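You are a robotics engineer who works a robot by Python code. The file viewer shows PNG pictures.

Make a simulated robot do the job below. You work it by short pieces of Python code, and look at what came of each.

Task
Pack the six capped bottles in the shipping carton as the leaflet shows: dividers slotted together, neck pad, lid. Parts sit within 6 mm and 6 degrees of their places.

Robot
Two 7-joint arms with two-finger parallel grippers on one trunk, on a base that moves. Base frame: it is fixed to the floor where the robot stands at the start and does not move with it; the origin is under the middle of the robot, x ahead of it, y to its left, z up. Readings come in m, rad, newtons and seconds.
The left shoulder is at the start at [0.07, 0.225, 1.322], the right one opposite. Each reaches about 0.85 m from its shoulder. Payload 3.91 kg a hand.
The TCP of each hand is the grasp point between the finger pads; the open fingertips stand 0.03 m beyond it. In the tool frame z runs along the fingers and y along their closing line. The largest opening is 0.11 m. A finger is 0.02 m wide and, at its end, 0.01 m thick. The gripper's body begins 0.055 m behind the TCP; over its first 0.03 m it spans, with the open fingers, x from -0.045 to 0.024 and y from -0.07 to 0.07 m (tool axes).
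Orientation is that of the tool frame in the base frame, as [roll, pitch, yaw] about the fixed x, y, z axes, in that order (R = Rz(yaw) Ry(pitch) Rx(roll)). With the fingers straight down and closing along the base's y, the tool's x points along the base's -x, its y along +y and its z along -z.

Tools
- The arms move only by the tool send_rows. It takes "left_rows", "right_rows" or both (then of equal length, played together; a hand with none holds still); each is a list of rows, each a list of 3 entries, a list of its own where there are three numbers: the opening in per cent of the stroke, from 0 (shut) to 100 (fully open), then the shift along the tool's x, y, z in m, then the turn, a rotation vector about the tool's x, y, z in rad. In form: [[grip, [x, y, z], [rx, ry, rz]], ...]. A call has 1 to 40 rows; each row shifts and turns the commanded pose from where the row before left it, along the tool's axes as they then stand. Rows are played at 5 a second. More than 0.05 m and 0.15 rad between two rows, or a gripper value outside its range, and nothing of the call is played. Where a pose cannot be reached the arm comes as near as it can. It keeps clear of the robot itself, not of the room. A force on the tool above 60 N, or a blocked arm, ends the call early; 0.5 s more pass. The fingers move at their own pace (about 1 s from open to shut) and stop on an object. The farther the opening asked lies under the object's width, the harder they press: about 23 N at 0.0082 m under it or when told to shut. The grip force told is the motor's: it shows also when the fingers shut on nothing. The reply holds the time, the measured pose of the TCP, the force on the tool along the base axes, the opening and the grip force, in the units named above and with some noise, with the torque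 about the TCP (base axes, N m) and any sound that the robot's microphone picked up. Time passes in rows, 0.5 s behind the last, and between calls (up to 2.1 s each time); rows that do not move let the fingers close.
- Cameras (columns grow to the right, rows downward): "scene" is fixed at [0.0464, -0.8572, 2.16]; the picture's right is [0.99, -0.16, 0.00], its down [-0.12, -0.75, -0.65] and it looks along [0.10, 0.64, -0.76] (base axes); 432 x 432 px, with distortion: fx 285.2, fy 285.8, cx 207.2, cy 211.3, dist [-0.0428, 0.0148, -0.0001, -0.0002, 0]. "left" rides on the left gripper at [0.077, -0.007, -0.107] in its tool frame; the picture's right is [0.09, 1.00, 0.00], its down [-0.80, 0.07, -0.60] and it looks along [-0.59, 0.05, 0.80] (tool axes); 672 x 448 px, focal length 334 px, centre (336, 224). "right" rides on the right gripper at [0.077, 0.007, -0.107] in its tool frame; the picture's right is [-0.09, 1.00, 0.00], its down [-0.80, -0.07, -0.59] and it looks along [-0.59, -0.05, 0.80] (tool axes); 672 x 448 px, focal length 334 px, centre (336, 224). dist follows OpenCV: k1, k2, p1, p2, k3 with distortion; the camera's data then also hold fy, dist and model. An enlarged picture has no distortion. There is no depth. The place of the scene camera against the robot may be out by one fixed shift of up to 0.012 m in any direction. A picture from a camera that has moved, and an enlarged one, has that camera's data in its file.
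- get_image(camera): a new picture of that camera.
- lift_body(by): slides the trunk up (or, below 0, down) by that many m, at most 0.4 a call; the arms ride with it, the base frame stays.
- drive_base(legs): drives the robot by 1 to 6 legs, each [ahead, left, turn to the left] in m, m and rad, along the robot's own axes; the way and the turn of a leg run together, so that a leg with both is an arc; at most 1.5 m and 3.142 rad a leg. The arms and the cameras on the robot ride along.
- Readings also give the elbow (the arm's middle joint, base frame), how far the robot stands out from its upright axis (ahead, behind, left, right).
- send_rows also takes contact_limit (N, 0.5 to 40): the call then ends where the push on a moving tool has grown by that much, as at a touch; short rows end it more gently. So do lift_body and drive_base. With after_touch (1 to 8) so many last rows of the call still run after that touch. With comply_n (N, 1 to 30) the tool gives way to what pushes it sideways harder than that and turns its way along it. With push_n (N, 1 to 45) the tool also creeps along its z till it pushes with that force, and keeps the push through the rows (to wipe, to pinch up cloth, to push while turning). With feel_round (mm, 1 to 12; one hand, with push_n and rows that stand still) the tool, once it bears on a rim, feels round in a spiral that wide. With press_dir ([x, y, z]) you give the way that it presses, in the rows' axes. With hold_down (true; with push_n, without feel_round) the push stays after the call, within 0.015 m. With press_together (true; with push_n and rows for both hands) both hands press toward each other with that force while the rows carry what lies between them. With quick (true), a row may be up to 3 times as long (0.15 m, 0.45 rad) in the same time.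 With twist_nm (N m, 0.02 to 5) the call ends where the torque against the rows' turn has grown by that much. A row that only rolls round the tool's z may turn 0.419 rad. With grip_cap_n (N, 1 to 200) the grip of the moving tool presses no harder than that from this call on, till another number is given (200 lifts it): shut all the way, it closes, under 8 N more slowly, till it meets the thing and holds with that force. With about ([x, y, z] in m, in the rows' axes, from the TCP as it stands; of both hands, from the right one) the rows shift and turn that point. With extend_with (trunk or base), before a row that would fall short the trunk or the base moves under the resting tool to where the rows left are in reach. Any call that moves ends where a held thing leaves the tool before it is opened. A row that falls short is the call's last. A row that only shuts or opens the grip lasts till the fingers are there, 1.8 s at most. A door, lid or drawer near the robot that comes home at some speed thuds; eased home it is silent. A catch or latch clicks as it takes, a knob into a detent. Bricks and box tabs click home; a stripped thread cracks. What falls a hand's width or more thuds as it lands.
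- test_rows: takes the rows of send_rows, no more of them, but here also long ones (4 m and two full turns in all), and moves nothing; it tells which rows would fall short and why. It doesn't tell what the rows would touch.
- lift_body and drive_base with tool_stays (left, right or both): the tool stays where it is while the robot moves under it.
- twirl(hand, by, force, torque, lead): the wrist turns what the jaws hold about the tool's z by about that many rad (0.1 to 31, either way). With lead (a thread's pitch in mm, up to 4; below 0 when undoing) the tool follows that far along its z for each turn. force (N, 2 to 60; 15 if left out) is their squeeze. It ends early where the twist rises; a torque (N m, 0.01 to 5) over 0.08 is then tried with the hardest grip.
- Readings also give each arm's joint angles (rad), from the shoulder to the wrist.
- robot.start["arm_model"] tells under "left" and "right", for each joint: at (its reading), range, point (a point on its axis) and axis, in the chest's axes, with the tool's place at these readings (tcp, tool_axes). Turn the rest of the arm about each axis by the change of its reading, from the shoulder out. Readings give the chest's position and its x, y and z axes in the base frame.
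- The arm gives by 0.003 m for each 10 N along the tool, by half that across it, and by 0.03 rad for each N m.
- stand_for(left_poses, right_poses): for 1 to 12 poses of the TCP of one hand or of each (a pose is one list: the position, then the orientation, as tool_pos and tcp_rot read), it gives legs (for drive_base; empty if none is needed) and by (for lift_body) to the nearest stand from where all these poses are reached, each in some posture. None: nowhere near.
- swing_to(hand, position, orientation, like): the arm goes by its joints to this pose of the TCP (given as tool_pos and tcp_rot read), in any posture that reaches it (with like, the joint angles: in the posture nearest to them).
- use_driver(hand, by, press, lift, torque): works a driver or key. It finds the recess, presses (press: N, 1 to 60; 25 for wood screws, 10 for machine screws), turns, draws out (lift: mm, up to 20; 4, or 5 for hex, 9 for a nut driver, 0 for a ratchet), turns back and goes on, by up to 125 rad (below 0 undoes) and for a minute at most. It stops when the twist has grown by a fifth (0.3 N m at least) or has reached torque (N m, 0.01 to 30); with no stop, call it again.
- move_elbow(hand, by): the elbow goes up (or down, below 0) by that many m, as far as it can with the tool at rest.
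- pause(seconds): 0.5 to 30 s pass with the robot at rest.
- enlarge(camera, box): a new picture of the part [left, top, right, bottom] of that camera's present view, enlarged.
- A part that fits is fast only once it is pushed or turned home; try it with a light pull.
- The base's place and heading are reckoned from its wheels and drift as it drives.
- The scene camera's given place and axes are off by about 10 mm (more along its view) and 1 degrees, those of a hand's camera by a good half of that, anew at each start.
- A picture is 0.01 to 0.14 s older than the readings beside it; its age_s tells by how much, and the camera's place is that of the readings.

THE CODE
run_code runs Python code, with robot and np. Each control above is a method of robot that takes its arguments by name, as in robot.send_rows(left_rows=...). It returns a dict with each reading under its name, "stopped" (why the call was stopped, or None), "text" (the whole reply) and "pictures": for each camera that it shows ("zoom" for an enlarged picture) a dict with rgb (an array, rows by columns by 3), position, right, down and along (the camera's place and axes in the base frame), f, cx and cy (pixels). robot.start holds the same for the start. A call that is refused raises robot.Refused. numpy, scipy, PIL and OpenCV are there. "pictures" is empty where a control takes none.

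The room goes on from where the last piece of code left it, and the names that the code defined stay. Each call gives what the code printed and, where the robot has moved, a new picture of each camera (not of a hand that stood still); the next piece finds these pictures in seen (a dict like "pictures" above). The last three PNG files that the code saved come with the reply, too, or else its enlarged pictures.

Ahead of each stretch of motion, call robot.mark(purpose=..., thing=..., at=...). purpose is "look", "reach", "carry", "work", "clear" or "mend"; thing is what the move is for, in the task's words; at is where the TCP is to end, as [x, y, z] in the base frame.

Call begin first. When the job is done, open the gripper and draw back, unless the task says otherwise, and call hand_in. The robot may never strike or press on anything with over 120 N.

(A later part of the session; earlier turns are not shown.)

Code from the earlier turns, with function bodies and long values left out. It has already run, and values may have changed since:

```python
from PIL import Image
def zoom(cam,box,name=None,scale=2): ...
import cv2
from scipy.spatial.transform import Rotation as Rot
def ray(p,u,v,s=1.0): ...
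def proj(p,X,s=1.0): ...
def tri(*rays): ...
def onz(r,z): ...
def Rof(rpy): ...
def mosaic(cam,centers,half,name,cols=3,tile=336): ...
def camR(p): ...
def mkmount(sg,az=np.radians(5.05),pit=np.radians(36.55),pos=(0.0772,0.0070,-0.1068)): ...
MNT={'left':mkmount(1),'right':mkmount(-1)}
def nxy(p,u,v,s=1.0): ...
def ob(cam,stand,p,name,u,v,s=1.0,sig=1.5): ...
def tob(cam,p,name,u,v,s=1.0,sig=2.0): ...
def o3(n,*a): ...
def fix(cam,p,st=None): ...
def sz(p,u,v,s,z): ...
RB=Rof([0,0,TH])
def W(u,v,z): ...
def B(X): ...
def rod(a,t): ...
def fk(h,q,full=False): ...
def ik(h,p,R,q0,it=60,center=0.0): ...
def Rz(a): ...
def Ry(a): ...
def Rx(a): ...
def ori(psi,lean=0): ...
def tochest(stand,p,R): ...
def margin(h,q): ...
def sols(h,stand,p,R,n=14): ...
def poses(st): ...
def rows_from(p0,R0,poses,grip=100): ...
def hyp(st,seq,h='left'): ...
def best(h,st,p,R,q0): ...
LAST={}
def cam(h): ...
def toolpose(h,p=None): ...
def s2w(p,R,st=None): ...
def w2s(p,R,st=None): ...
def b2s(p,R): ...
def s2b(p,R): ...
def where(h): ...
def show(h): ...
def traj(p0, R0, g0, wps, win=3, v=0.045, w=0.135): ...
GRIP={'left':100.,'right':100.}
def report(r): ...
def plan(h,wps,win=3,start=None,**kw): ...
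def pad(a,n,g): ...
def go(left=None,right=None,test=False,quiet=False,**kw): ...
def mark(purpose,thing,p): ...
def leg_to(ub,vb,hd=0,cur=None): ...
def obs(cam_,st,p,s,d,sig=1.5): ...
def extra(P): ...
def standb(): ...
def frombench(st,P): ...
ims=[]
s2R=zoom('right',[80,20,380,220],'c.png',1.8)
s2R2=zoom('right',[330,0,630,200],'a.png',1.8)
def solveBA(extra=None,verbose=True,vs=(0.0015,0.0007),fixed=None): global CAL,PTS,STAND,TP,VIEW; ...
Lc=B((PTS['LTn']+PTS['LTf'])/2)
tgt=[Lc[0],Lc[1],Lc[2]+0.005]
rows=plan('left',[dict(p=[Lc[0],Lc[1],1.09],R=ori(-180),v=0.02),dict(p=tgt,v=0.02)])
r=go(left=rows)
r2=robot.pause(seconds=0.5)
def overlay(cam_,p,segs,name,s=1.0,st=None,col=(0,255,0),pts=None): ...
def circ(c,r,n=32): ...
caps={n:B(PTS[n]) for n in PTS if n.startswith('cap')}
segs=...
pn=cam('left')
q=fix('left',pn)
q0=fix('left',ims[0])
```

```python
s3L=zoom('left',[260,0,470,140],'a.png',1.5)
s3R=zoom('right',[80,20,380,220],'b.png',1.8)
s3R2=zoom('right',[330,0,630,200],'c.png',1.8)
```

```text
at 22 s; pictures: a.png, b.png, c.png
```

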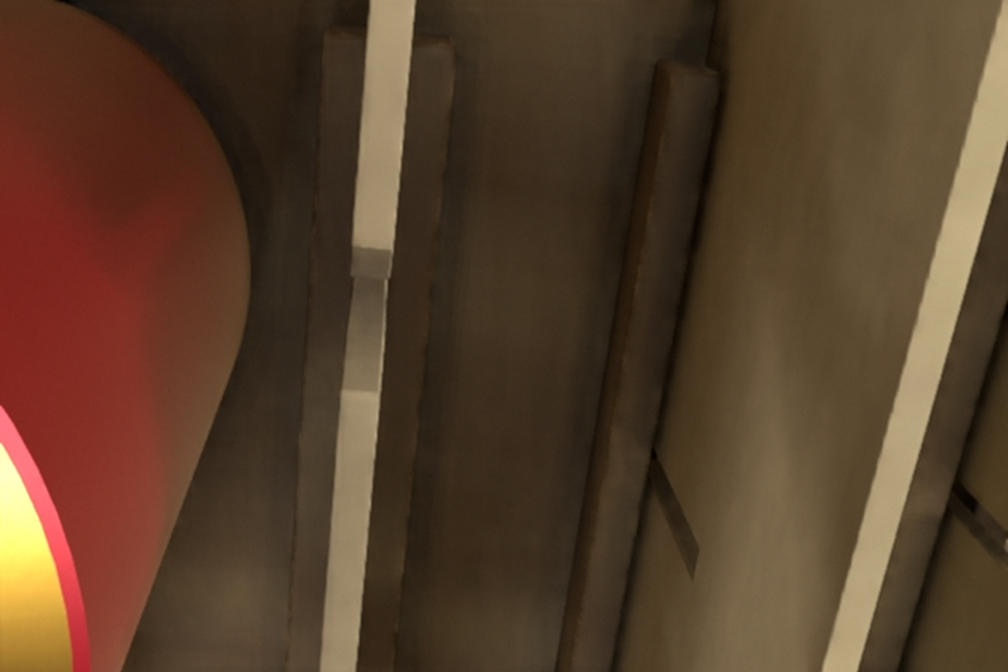

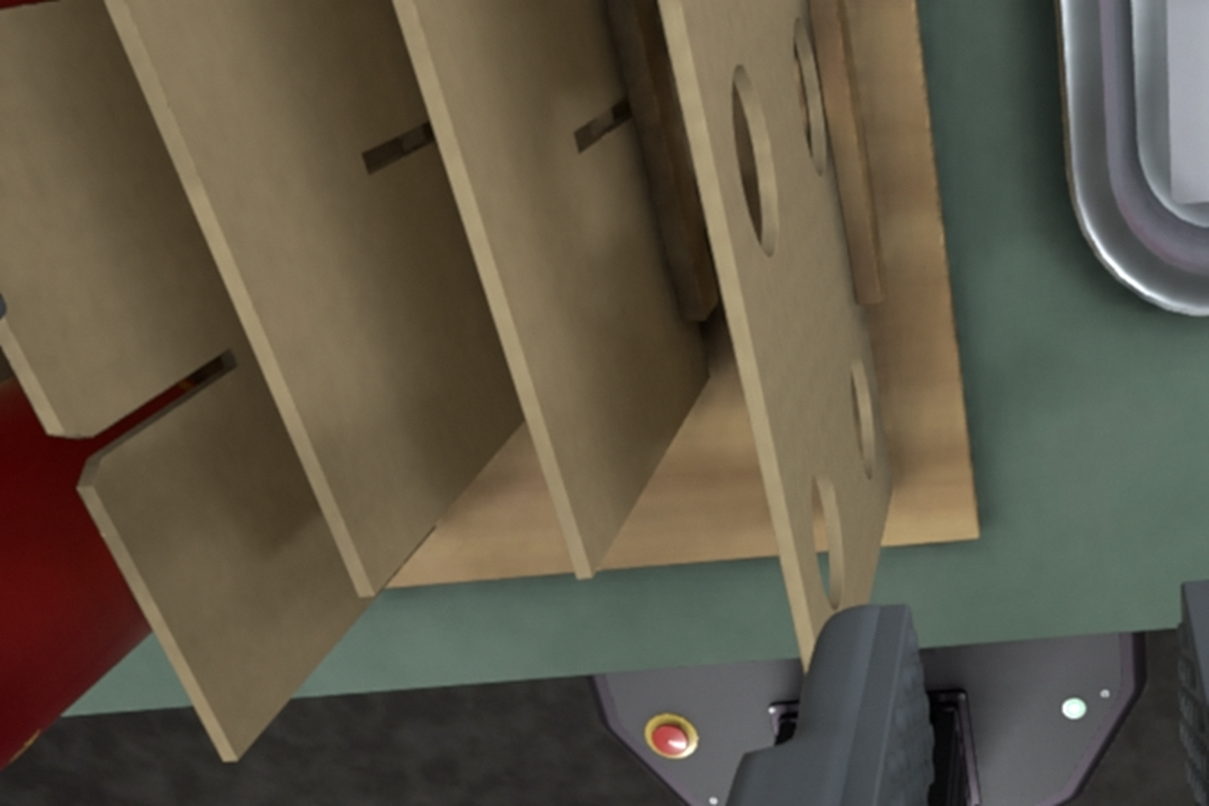

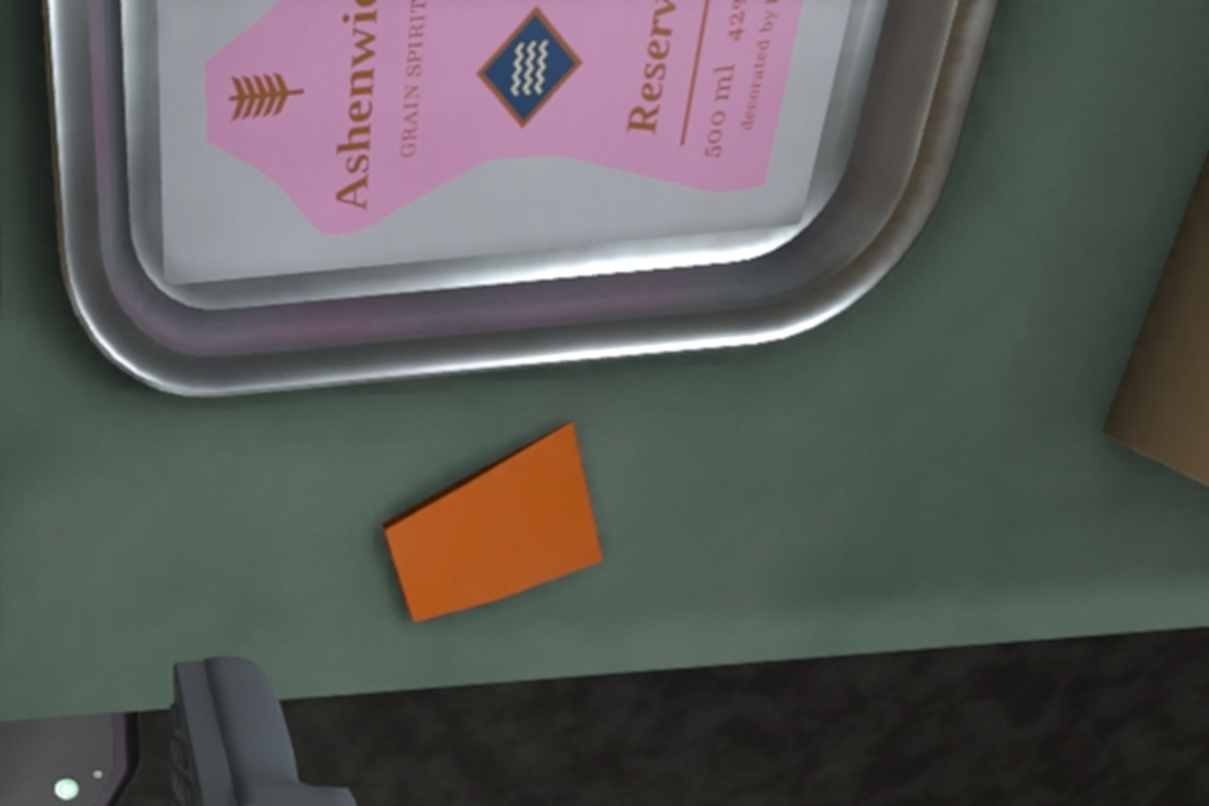

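```python
obs('left',2,s3L,1.5,dict(Ls2b=(373,248),Ls2a=(360,391)))
obs('right',2,s3R,1.8,dict(LTn=(230,760),Ls1a=(85,488),Ls1b=(54,435),c2Tn=(366,596),c1Tn=(585,577),board_nr=(979,538)))
obs('right',2,s3R2,1.8,dict(or1=(602,559),or2=(573,422),or3=(385,529),or4=(413,622),dia=(529,67),wheat=(304,91),tr1=(165,285),cB_nl=(1103,432)))
solveBA(extra,verbose=False,vs=(0.0012,0.0006)); CUR=2; print(STAND)
Lc=B((PTS['LTn']+PTS['LTf'])/2); print(Lc)
p0,R0=show('left')
q=fix('left',s3L); print(B(onz(ray(q,373,248,1.5),Lc[2])),B(PTS['Ls2b']))
GRIP['left']=20.
mark('mend','long divider',[0.652,Lc[1],1.05])
r=go(left=plan('left',[dict(p=[0.665,0.4445,1.068],R=ori(-180),v=0.012),dict(p=[0.652,Lc[1],1.055],v=0.012)],win=2),quiet=True); show('left'); print(r['left_force'])
overlay('left',cam('left'),[[B(PTS[a+'Tn']),B(PTS[a+'Tf'])] for a in ('L','c1','c2','pad')]+[circ([0.703,0.509,1.101],0.0155)],'a.png',1.8);
```

```text
[[0.     0.     0.    ]
 [0.0054 0.005  0.0086]
 [0.0042 0.005  0.0091]]
[0.6835 0.447  1.007 ]
left bench [0.6871 0.4427 1.0694] psi -179.77 z-axis [ 0.0151  0.0222 -0.9996]
[0.7315 0.4469 1.007 ] [0.7327 0.4469 1.0086]
left bench [0.6561 0.4473 1.0538] psi -179.78 z-axis [ 0.0047 -0.0034 -1.    ]
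[0.3, -0.4, -0.9]
at 23 s; pictures: scene, left, a.png
```

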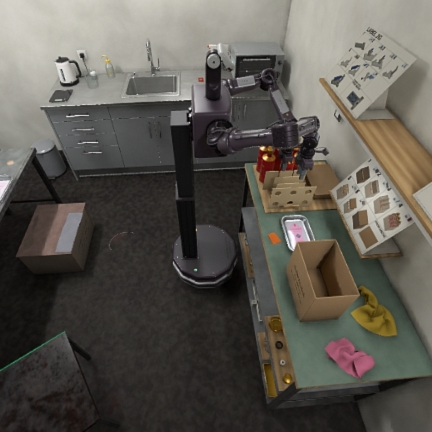

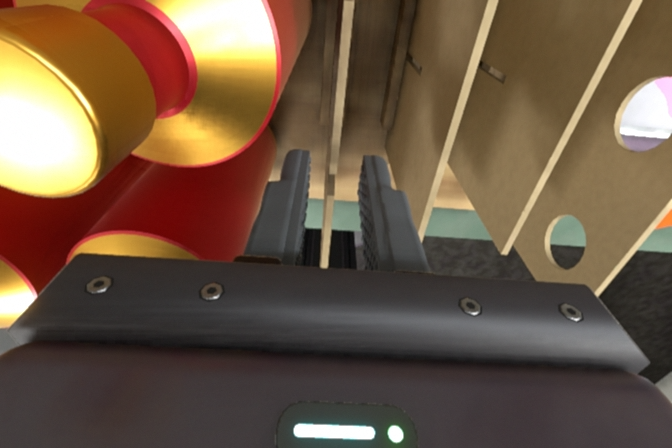

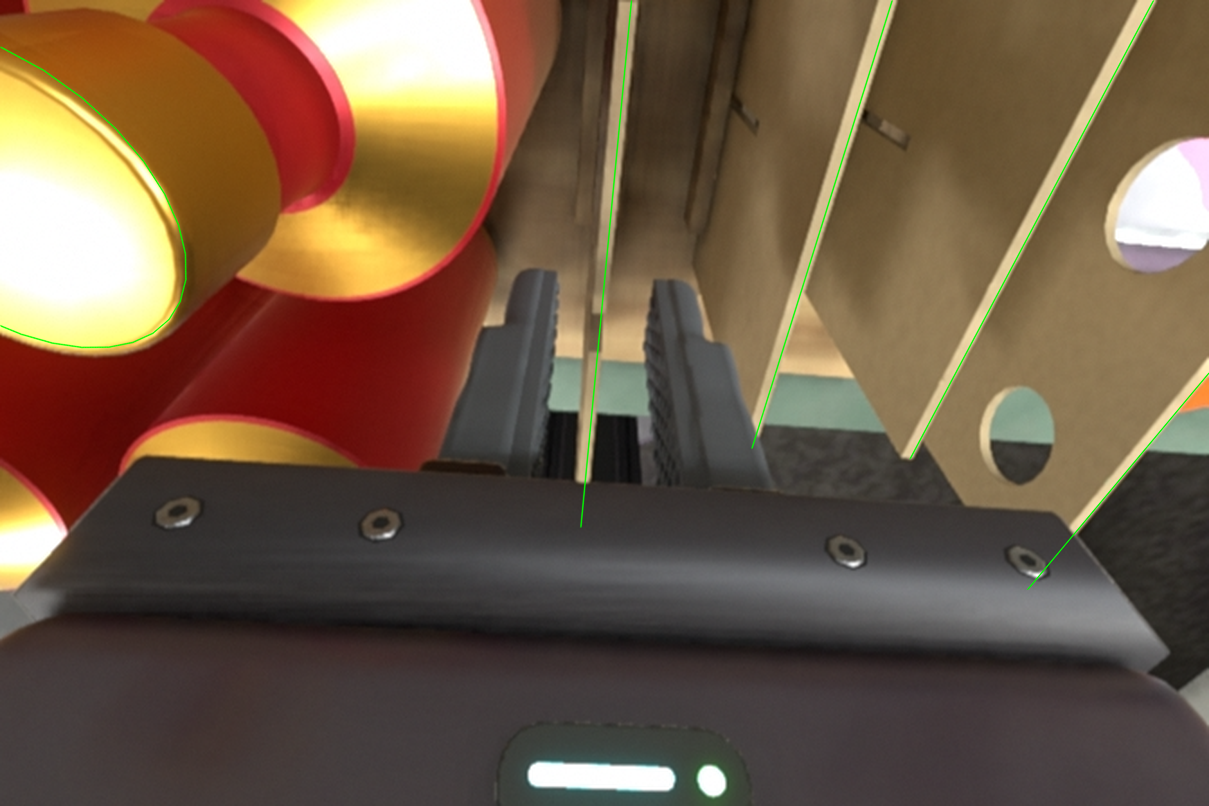

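```python
show('left')
tgt=[0.652,0.4472,1.012]
mark('reach','long divider',tgt)
r=go(left=plan('left',[dict(p=tgt,R=ori(-180),v=0.008)],win=1),contact_limit=5); show('left')
overlay('left',cam('left'),[[B(PTS[a+'Tn']),B(PTS[a+'Tf'])] for a in ('L','c1','c2','pad')],'a.png',1.8);
```

```text
left bench [0.6561 0.4473 1.0538] psi -179.78 z-axis [ 0.0047 -0.0034 -1.    ]
  time_s 25.5
  left_tool_pos [0.6933, 0.3627, 1.012]
  left_tcp_rot [3.139, -0.005, -0.123]
  left_force [0.0, 0.8, 0.0]
  left_torque [-0.02, 0.01, -0.06]
  left_opening 0.0222
  left_gripper_force 0.2
  left_joint angles [1.679, 0.126, -2.222, 1.482, -0.939, 0.154, -0.197]
  left_elbow [0.6133, 0.591, 1.4402]
  right_tool_pos [0.6765, 0.1354, 1.2007]
  right_tcp_rot [-3.141, 0.004, -0.117]
  right_force [-0.7, 0.0, 0.3]
  right_torque [-0.04, -0.01, 0.06]
  right_opening 0.0289
  right_gripper_force 0.1
  right_joint angles [2.182, 0.627, -2.246, 1.812, -1.18, 0.4, -0.478]
  right_elbow [0.4519, -0.0262, 1.5552]
  left joints allow a turn about the tool's z of [2.967, -3.491]
  robot x, y, heading [0.2131, 0.3927, -0.126]
  chest position [0.222, 0.3891, 1.4209]
  stops so far 1, the hardest at 67 N
left bench [0.6494 0.4468 1.0115] psi 179.80 z-axis [ 0.0045 -0.0001 -1.    ]
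at 26 s; pictures: scene, left, a.png
```

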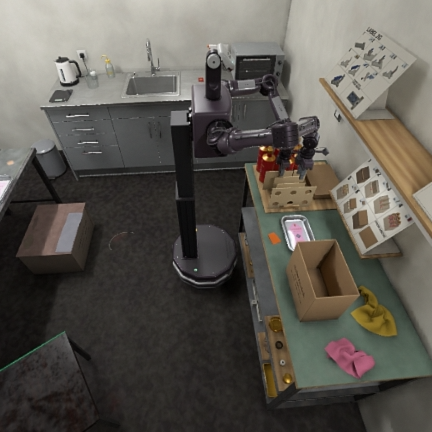

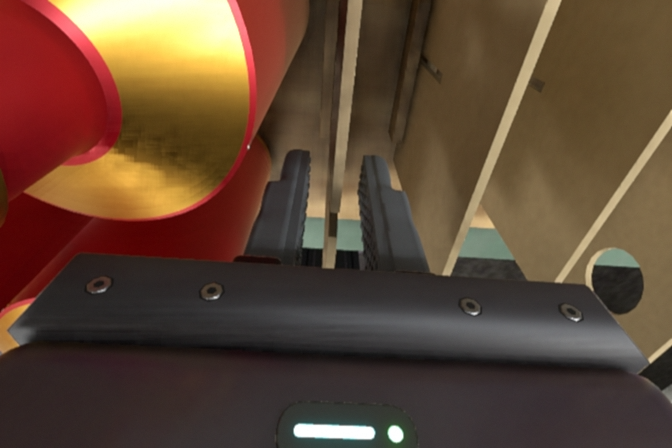

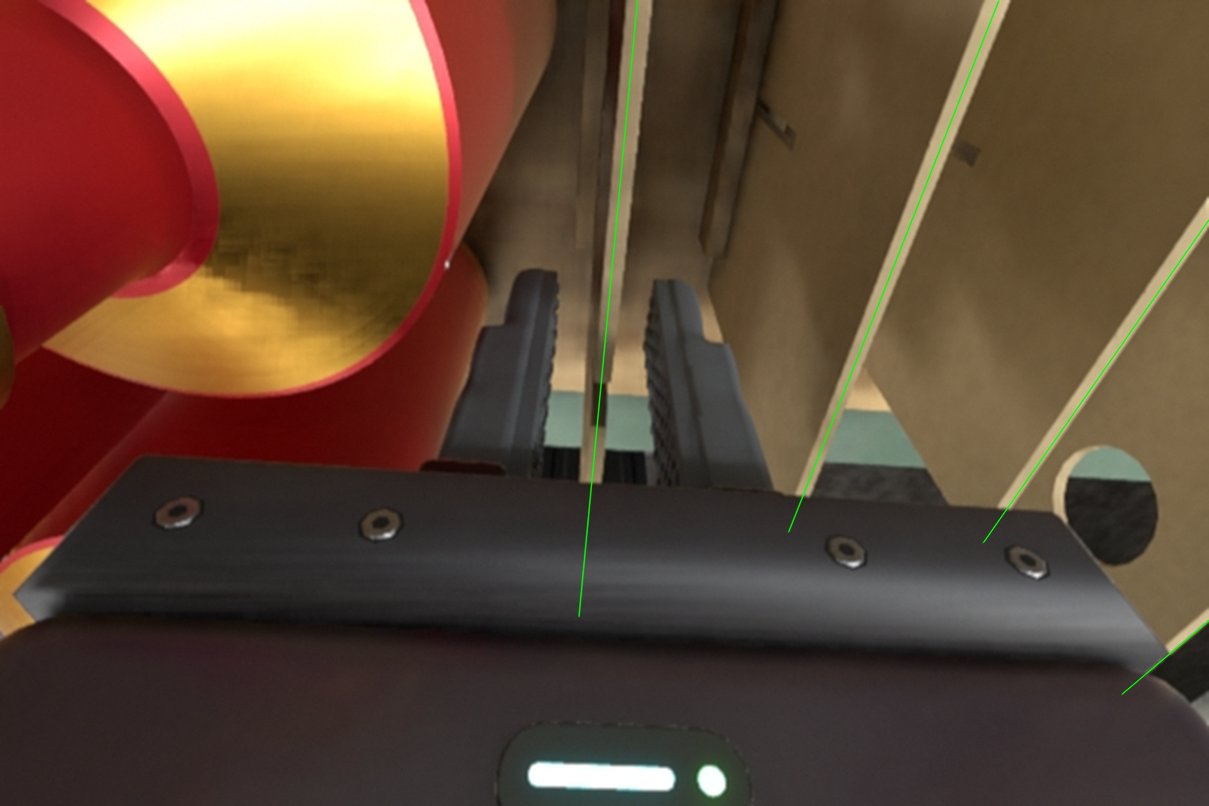

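```python
def grip(h,g,**kw):
    r=go(**{h:[[float(g),[0,0,0],[0,0,0]]]},quiet=True,**kw); print(h,'open',r[h+'_opening'],'F',r[h+'_gripper_force'],r[h+'_force'],r[h+'_torque']); return r
r=grip('left',0); pG,RG=show('left'); print(r['left_tool_pos'],r['left_tcp_rot'],toolpose('left')[0])
g1=zoom('left',[260,130,410,230],'a.png',1.5)
g2=zoom('left',[270,0,450,120],'b.png',1.5)
g3=zoom('right',[0,0,300,200],'c.png',1.8)
```

```text
left open 0.0038 F 22.7 [-0.2, -0.2, 0.5] [0.04, -0.01, 0.01]
left bench [0.6497 0.4469 1.0117] psi 179.80 z-axis [ 0.0036  0.0007 -1.    ]
[0.6936, 0.3627, 1.0123] [3.141, -0.003, -0.123] [0.6939 0.3616 1.0117]
at 26 s; pictures: scene, left, a.png, b.png, c.png
```

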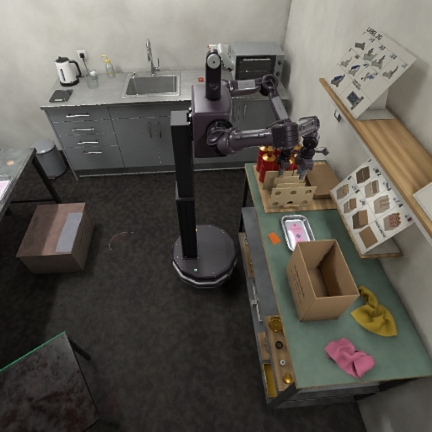

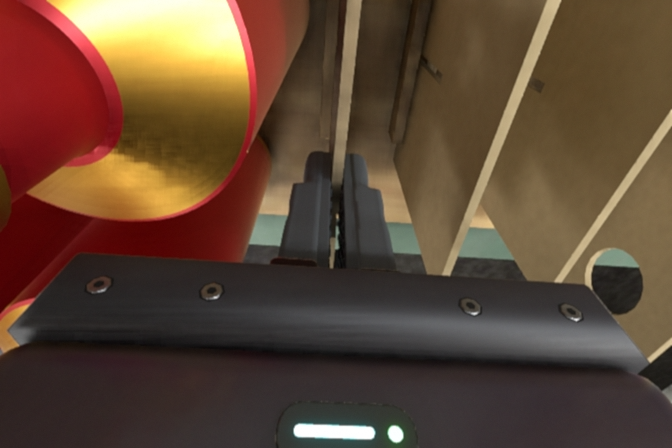

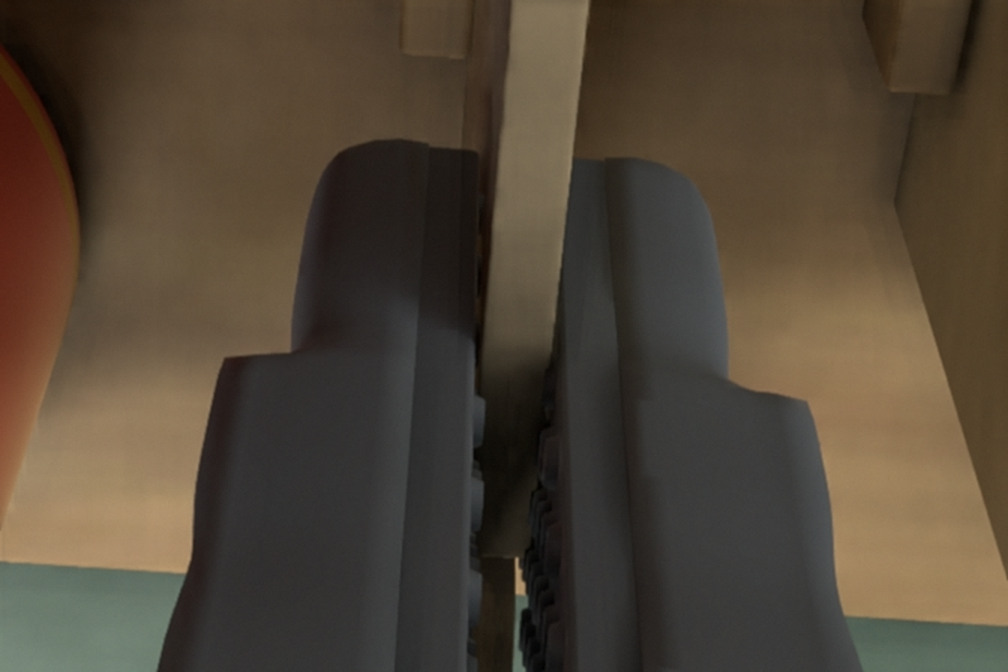

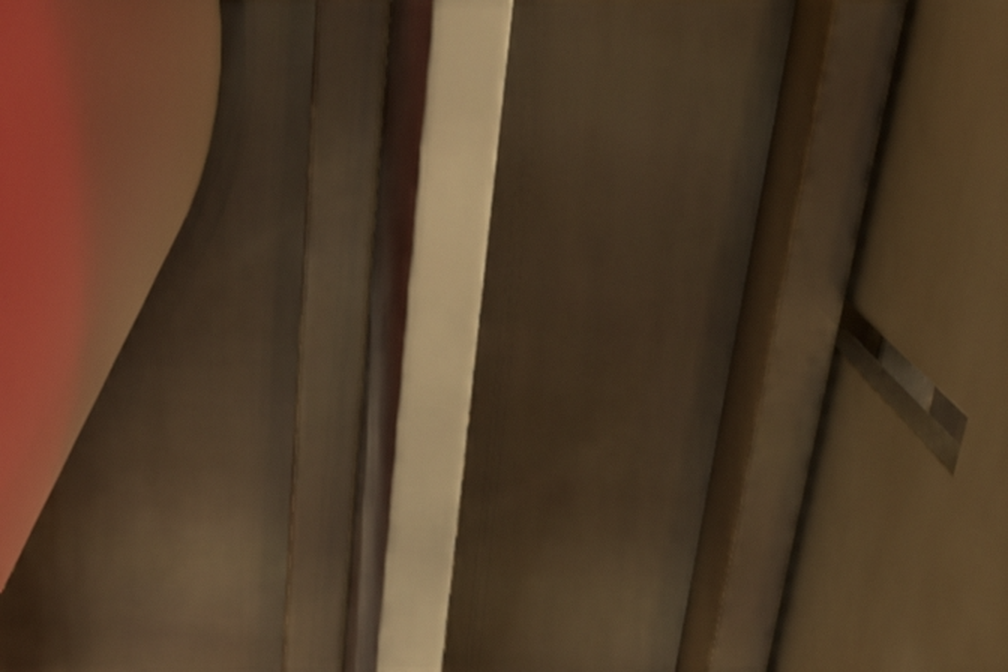

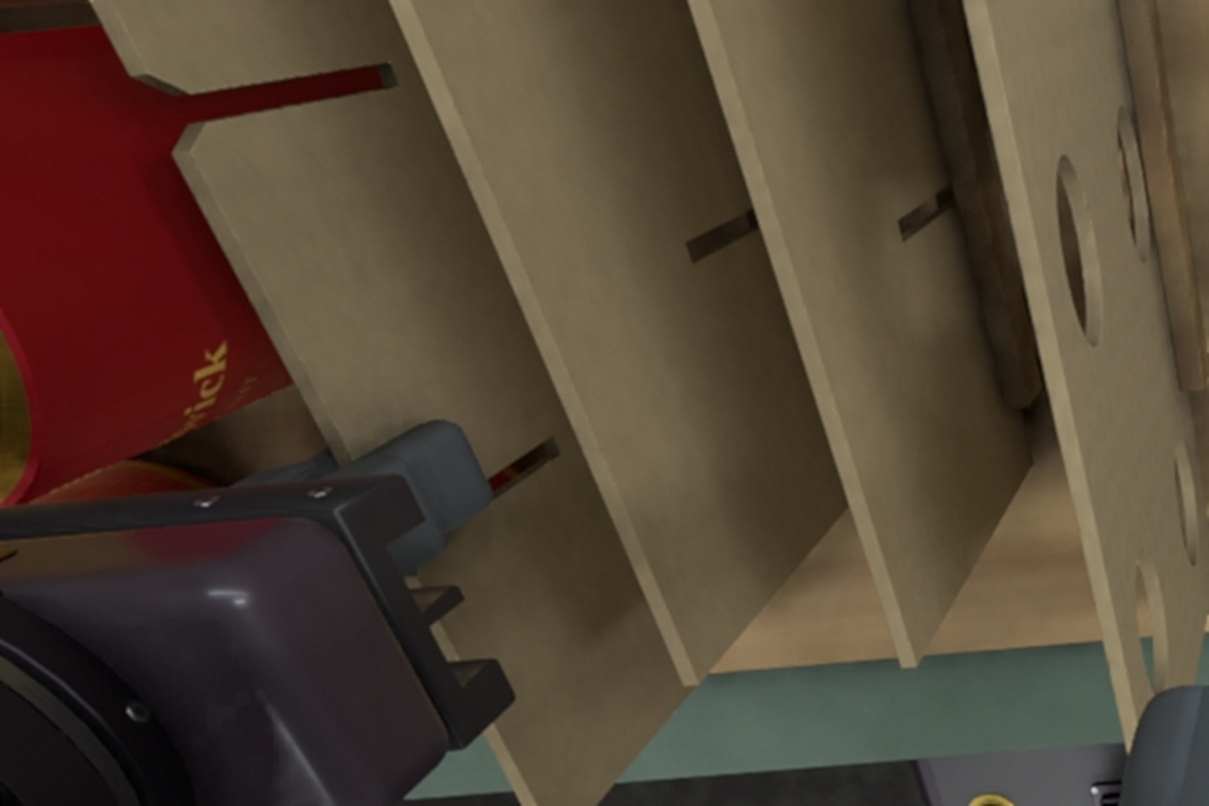

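```python
def tray(h,p,u,v,s=1.0):
    # ray in the tool frame
    Rm,pm=MNT[h]; dR,dt=CAL[h]; d=Rm@dR@np.r_[nxy(p,u,v,s),1]; return pm+Rm@dt,d/np.linalg.norm(d)
print('slot edge in tool',onz(tray('left',g1,498,557,1.5),0.0047),'expected x',B(PTS['Ls1b'])[0]-pG[0])
print('top edge',onz(tray('left',g2,472,2,1.5),0.0047),onz(tray('left',g2,410,668,1.5),0.0047))
HL=dict(c=RG.T@(Lc-pG),R=RG.T); print(HL)
def hold(n,h): return [[GRIP[h],[0,0,0],[0,0,0]] for _ in range(n)]
c1=B((PTS['c1Tn']+PTS['c1Tf'])/2); print(c1)
wl=[dict(p=[pG[0],pG[1],1.05],v=0.015),dict(p=[pG[0],pG[1]+0.0,1.29],v=0.035),dict(p=[0.60,0.58,1.29],R=ori(-90))]
L=plan('left',wl)
Rr=hold(14,'right')+plan('right',[dict(p=[c1[0]-0.022,c1[1],1.13],R=ori(180),v=0.03,g=20),dict(p=[c1[0]-0.022,c1[1],1.06],v=0.02)])
print(len(L),len(Rr)); go(L,Rr,test=True)
mark('carry','long divider',wl[-1]['p'])
r=go(L,Rr+hold(0,'right')); r=robot.pause(seconds=0.5); show('left'); show('right')
overlay('right',cam('right'),[[B(PTS[a+'Tn']),B(PTS[a+'Tf'])] for a in ('c1','c2','pad')],'a.png',1.8);
```

```text
slot edge in tool [-0.0047  0.0001  0.0047] expected x -0.003803750706000586
top edge [ 0.0666 -0.0003  0.0047] [ 0.0336 -0.0001  0.0047]
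{'c': array([ 0.0337, -0.0003,  0.0048]), 'R': array([[ 1.    , -0.0036,  0.0036],
       [-0.0035, -1.    , -0.0007],
       [ 0.0036,  0.0007, -1.    ]])}
[0.6838 0.3374 1.007 ]
25 26
26 rows; every row is in reach
  time_s 32.5
  left_tool_pos [0.6605, 0.5018, 1.2908]
  left_tcp_rot [-3.14, -0.001, 1.452]
  left_force [-0.3, -0.4, -0.8]
  left_torque [0.0, 0.01, -0.02]
  left_opening 0.0033
  left_gripper_force 22.8
  left_joint angles [2.419, 0.648, -2.142, 2.018, -1.285, 0.581, 1.265]
  left_elbow [0.5048, 0.751, 1.6013]
  right_tool_pos [0.6914, 0.252, 1.0605]
  right_tcp_rot [3.14, 0.002, -0.115]
  right_force [0.8, -0.6, -0.2]
  right_torque [-0.02, -0.02, -0.03]
  right_opening 0.0222
  right_gripper_force 0.1
  right_joint angles [1.801, 0.274, -2.225, 1.592, -0.976, 0.206, -0.269]
  right_elbow [0.5329, 0.0595, 1.4777]
  left joints allow a turn about the tool's z of [4.363, -1.745]
  right joints allow a turn about the tool's z of [3.491, -2.967]
  robot x, y, heading [0.2131, 0.3927, -0.126]
  chest position [0.221, 0.3909, 1.4209]
  stops so far 1, the hardest at 67 N
left bench [0.6003 0.5824 1.2909] psi -90.00 z-axis [-0.0045 -0.0004 -1.    ]
right bench [0.66   0.3368 1.059 ] psi -179.86 z-axis [-0.0003 -0.0021 -1.    ]
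at 33 s; pictures: scene, right, left, a.png
```

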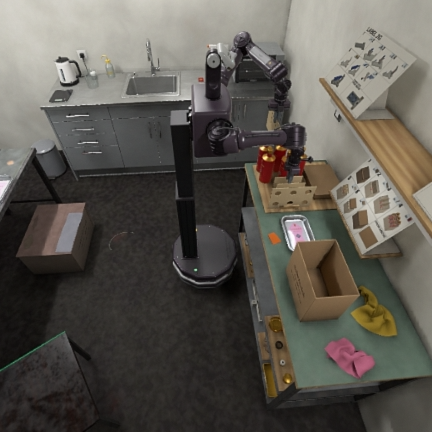

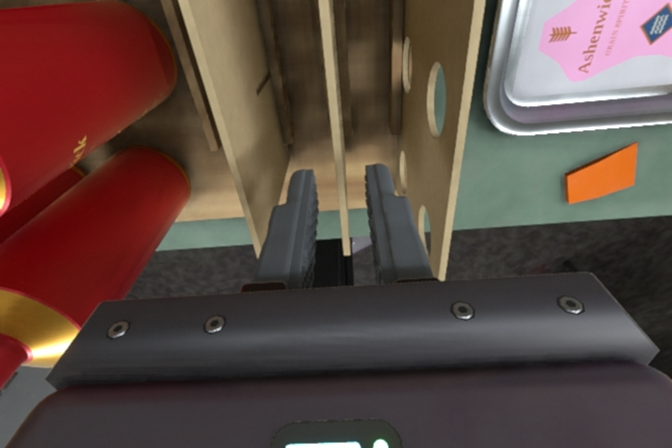

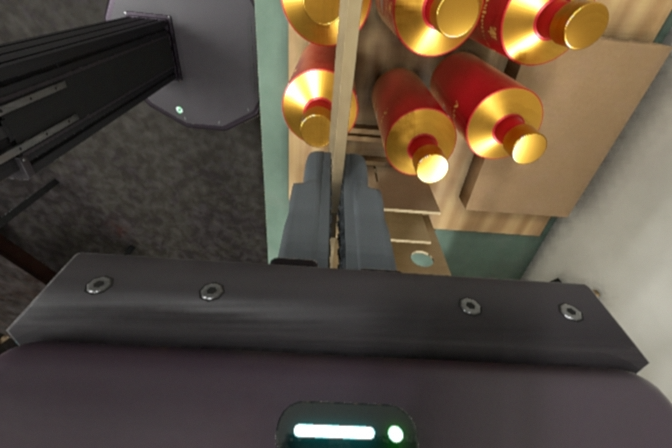

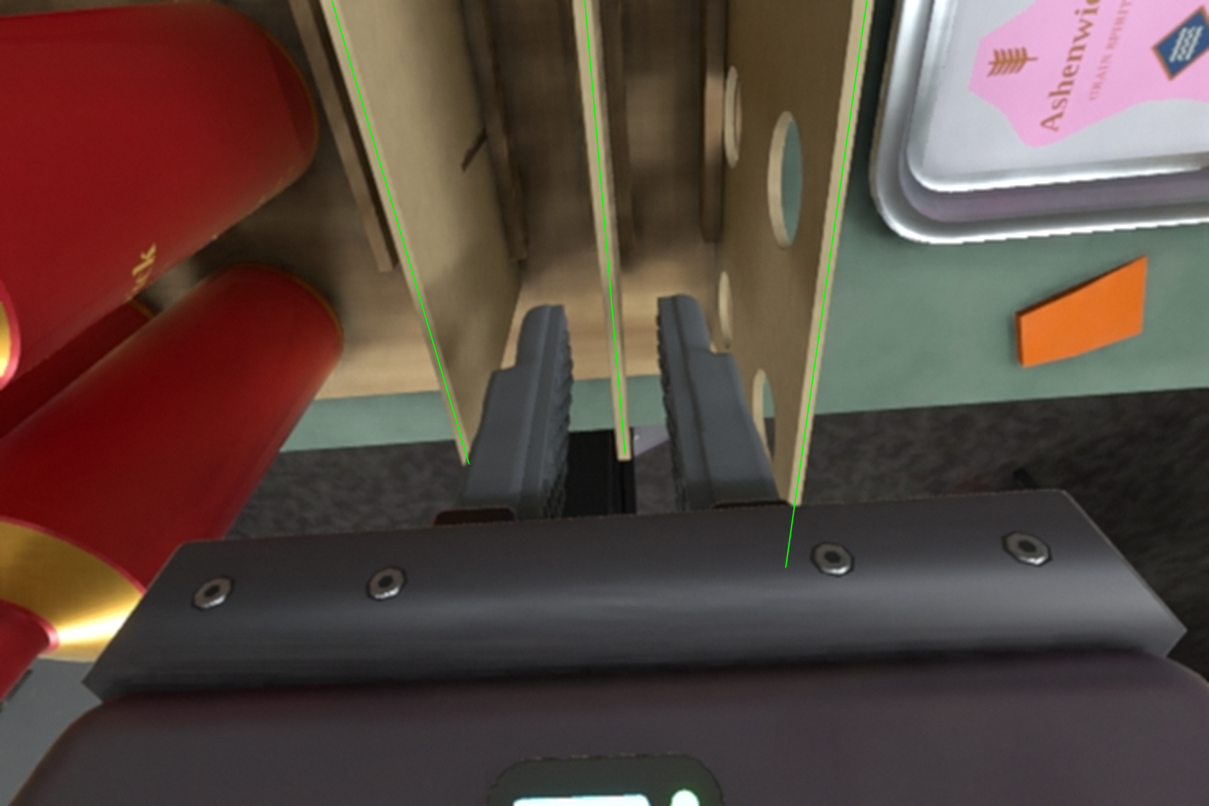

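```python
a=zoom('right',[290,200,410,280],'a.png',1.2)
tgt=[c1[0]-0.022,c1[1],1.013]
mark('reach','cross divider',tgt)
r=go(right=plan('right',[dict(p=tgt,R=ori(180),v=0.012)],win=2),quiet=True)
r=grip('right',0); pG,RG=show('right')
HC=dict(c=RG.T@(c1-pG),R=RG.T); print(HC, r['right_tool_pos'],toolpose('right')[0])
g1=zoom('right',[270,0,450,120],'b.png',1.2)
g2=zoom('right',[260,130,440,250],'c.png',1.2)
```

```text
right open 0.0032 F 22.8 [0.4, -0.4, 0.1] [-0.08, 0.03, 0.01]
right bench [0.6611 0.3398 1.0141] psi -179.81 z-axis [-0.0021  0.0036 -1.    ]
{'c': array([0.0227, 0.0025, 0.007 ]), 'R': array([[ 1.    ,  0.0034, -0.0021],
       [ 0.0034, -1.    , -0.0036],
       [-0.0021,  0.0036, -1.    ]])} [0.6947, 0.2526, 1.0135] [0.6924 0.254  1.0141]
at 35 s; pictures: scene, right, a.png, b.png, c.png
```

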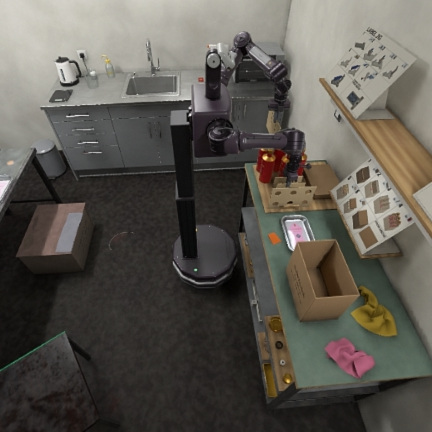

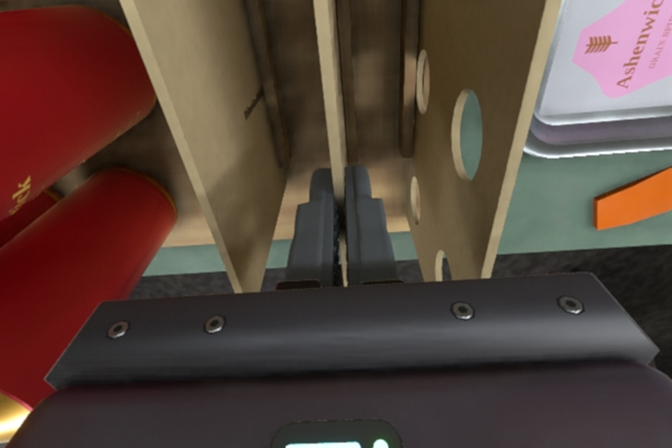

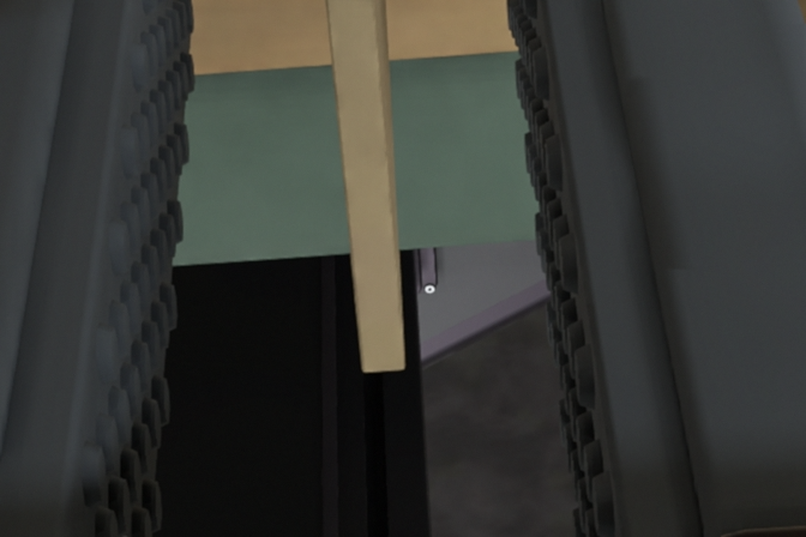

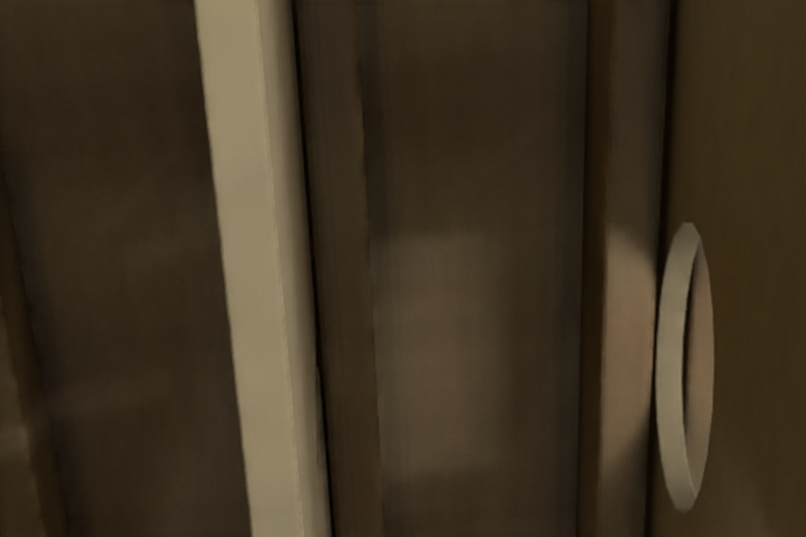

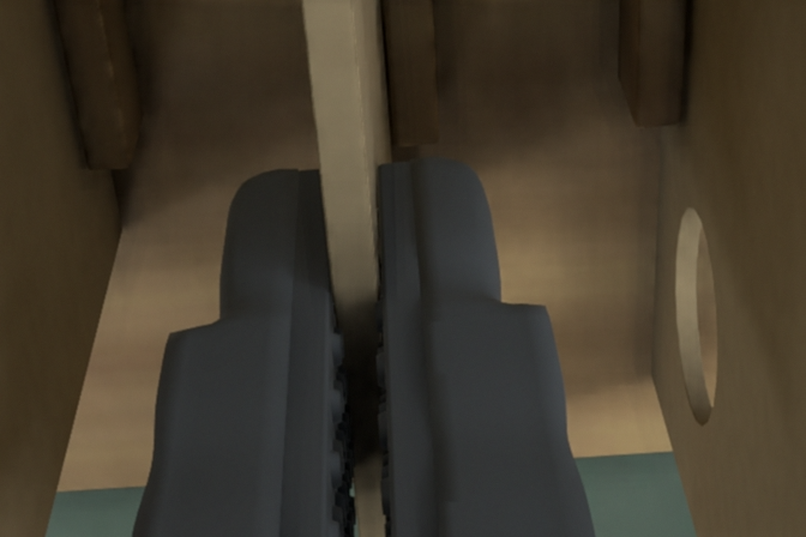

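```python
def where(h):
    p,R=toolpose(h); p2=np.array(LAST[h+'_tool_pos']); R2=Rof(LAST[h+'_tcp_rot'])
    if np.linalg.norm(p-p2)<0.006: p=0.4*p+0.6*p2; R=Rot.from_matrix(np.array([R,R2])).mean().as_matrix()
    return s2b(p,R)
def settle(t=0.5):
    r=robot.pause(seconds=t); LAST.update(r); return r
pG,RG=show('right'); HC=dict(c=RG.T@(c1-pG),R=RG.T); print(HC)
print('near end before descent, tool frame',onz(tray('right',a,383,371,1.2),0.052))
wr=[dict(p=[pG[0],0.338,1.05],v=0.015),dict(p=[pG[0],0.338,1.22],v=0.035),dict(p=[0.62,0.20,1.29],R=ori(180))]
mark('carry','cross divider',wr[-1]['p'])
r=go(right=plan('right',wr),quiet=True); show('right'); print(r['right_opening'])
if not r.get('stopped'):
    mark('carry','long divider',[0.60,-0.14,1.29])
    r=robot.drive_base(legs=[leg_to(0.165,-0.30)]); report(r); settle(); show('left'); show('right')
```

```text
right bench [0.6625 0.3391 1.0137] psi -179.85 z-axis [-0.0025  0.0041 -1.    ]
{'c': array([0.0213, 0.0018, 0.0066]), 'R': array([[ 1.    ,  0.0027, -0.0025],
       [ 0.0027, -1.    , -0.0041],
       [-0.0025,  0.0041, -1.    ]])}
near end before descent, tool frame [-0.0627 -0.0009  0.052 ]
right bench [0.6186 0.1995 1.2914] psi 179.65 z-axis [ 0.0026  0.0009 -1.    ]
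0.0031
  time_s 44.2
  left_tool_pos [0.5707, -0.2081, 1.2912]
  left_tcp_rot [-3.139, -0.002, 1.434]
  left_force [0.6, 0.3, -0.5]
  left_torque [0.05, -0.01, 0.03]
  left_opening 0.0033
  left_gripper_force 23.0
  left_joint angles [2.419, 0.646, -2.142, 2.014, -1.285, 0.583, 1.264]
  left_elbow [0.4144, 0.0466, 1.5991]
  right_tool_pos [0.5365, -0.5884, 1.2911]
  right_tcp_rot [3.141, -0.003, -0.14]
  right_force [0.3, -0.6, -0.7]
  right_torque [-0.03, -0.01, 0.01]
  right_opening 0.0031
  right_gripper_force 22.8
  right_joint angles [2.45, 0.74, -2.238, 1.951, -1.332, 0.559, -0.504]
  right_elbow [0.2887, -0.7509, 1.5938]
  robot x, y, heading [0.1203, -0.3073, -0.139]
  chest position [0.1277, -0.3108, 1.4212]
  stops so far 1, the hardest at 67 N
left bench [ 0.5941 -0.1321  1.2904] psi -91.00 z-axis [-0.0032  0.0013 -1.    ]
right bench [ 0.606  -0.5148  1.2912] psi 178.76 z-axis [ 0.0028 -0.0009 -1.    ]
at 45 s; pictures: scene, right, left
```

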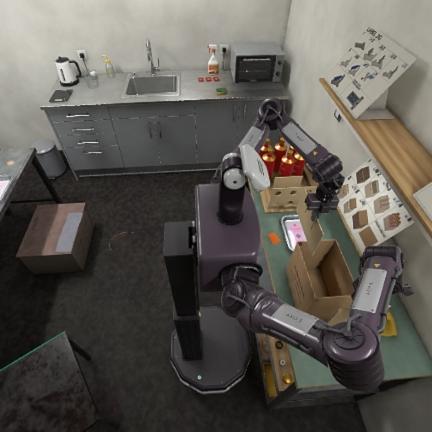

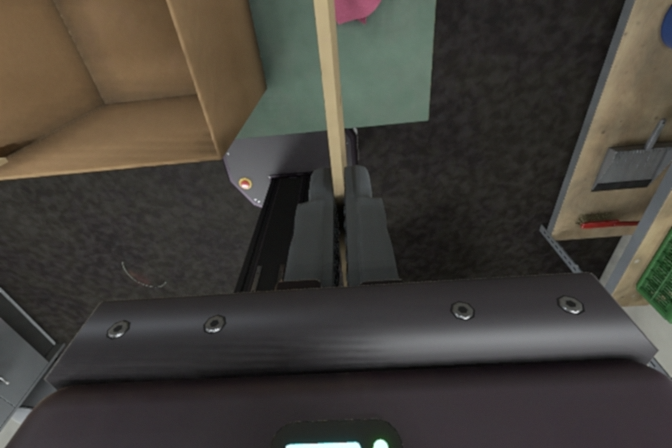

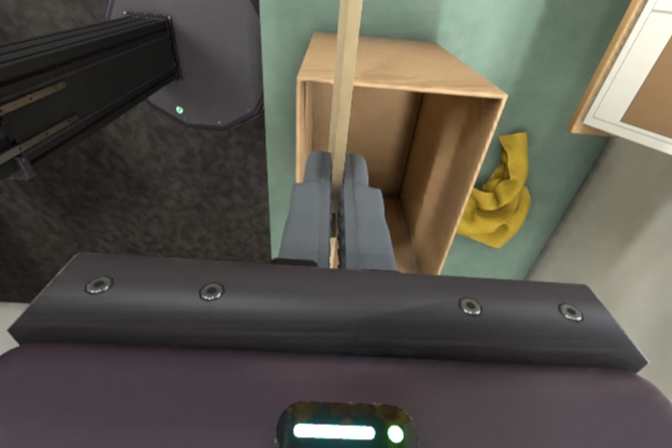

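```python
k1=zoom('left',[285,20,525,180],'a.png',1.8)
k2=zoom('right',[80,40,290,180],'b.png',1.8)
k3=zoom('scene',[280,190,380,290],'c.png',2.4)
```

```text
at 45 s; pictures: a.png, b.png, c.png
```

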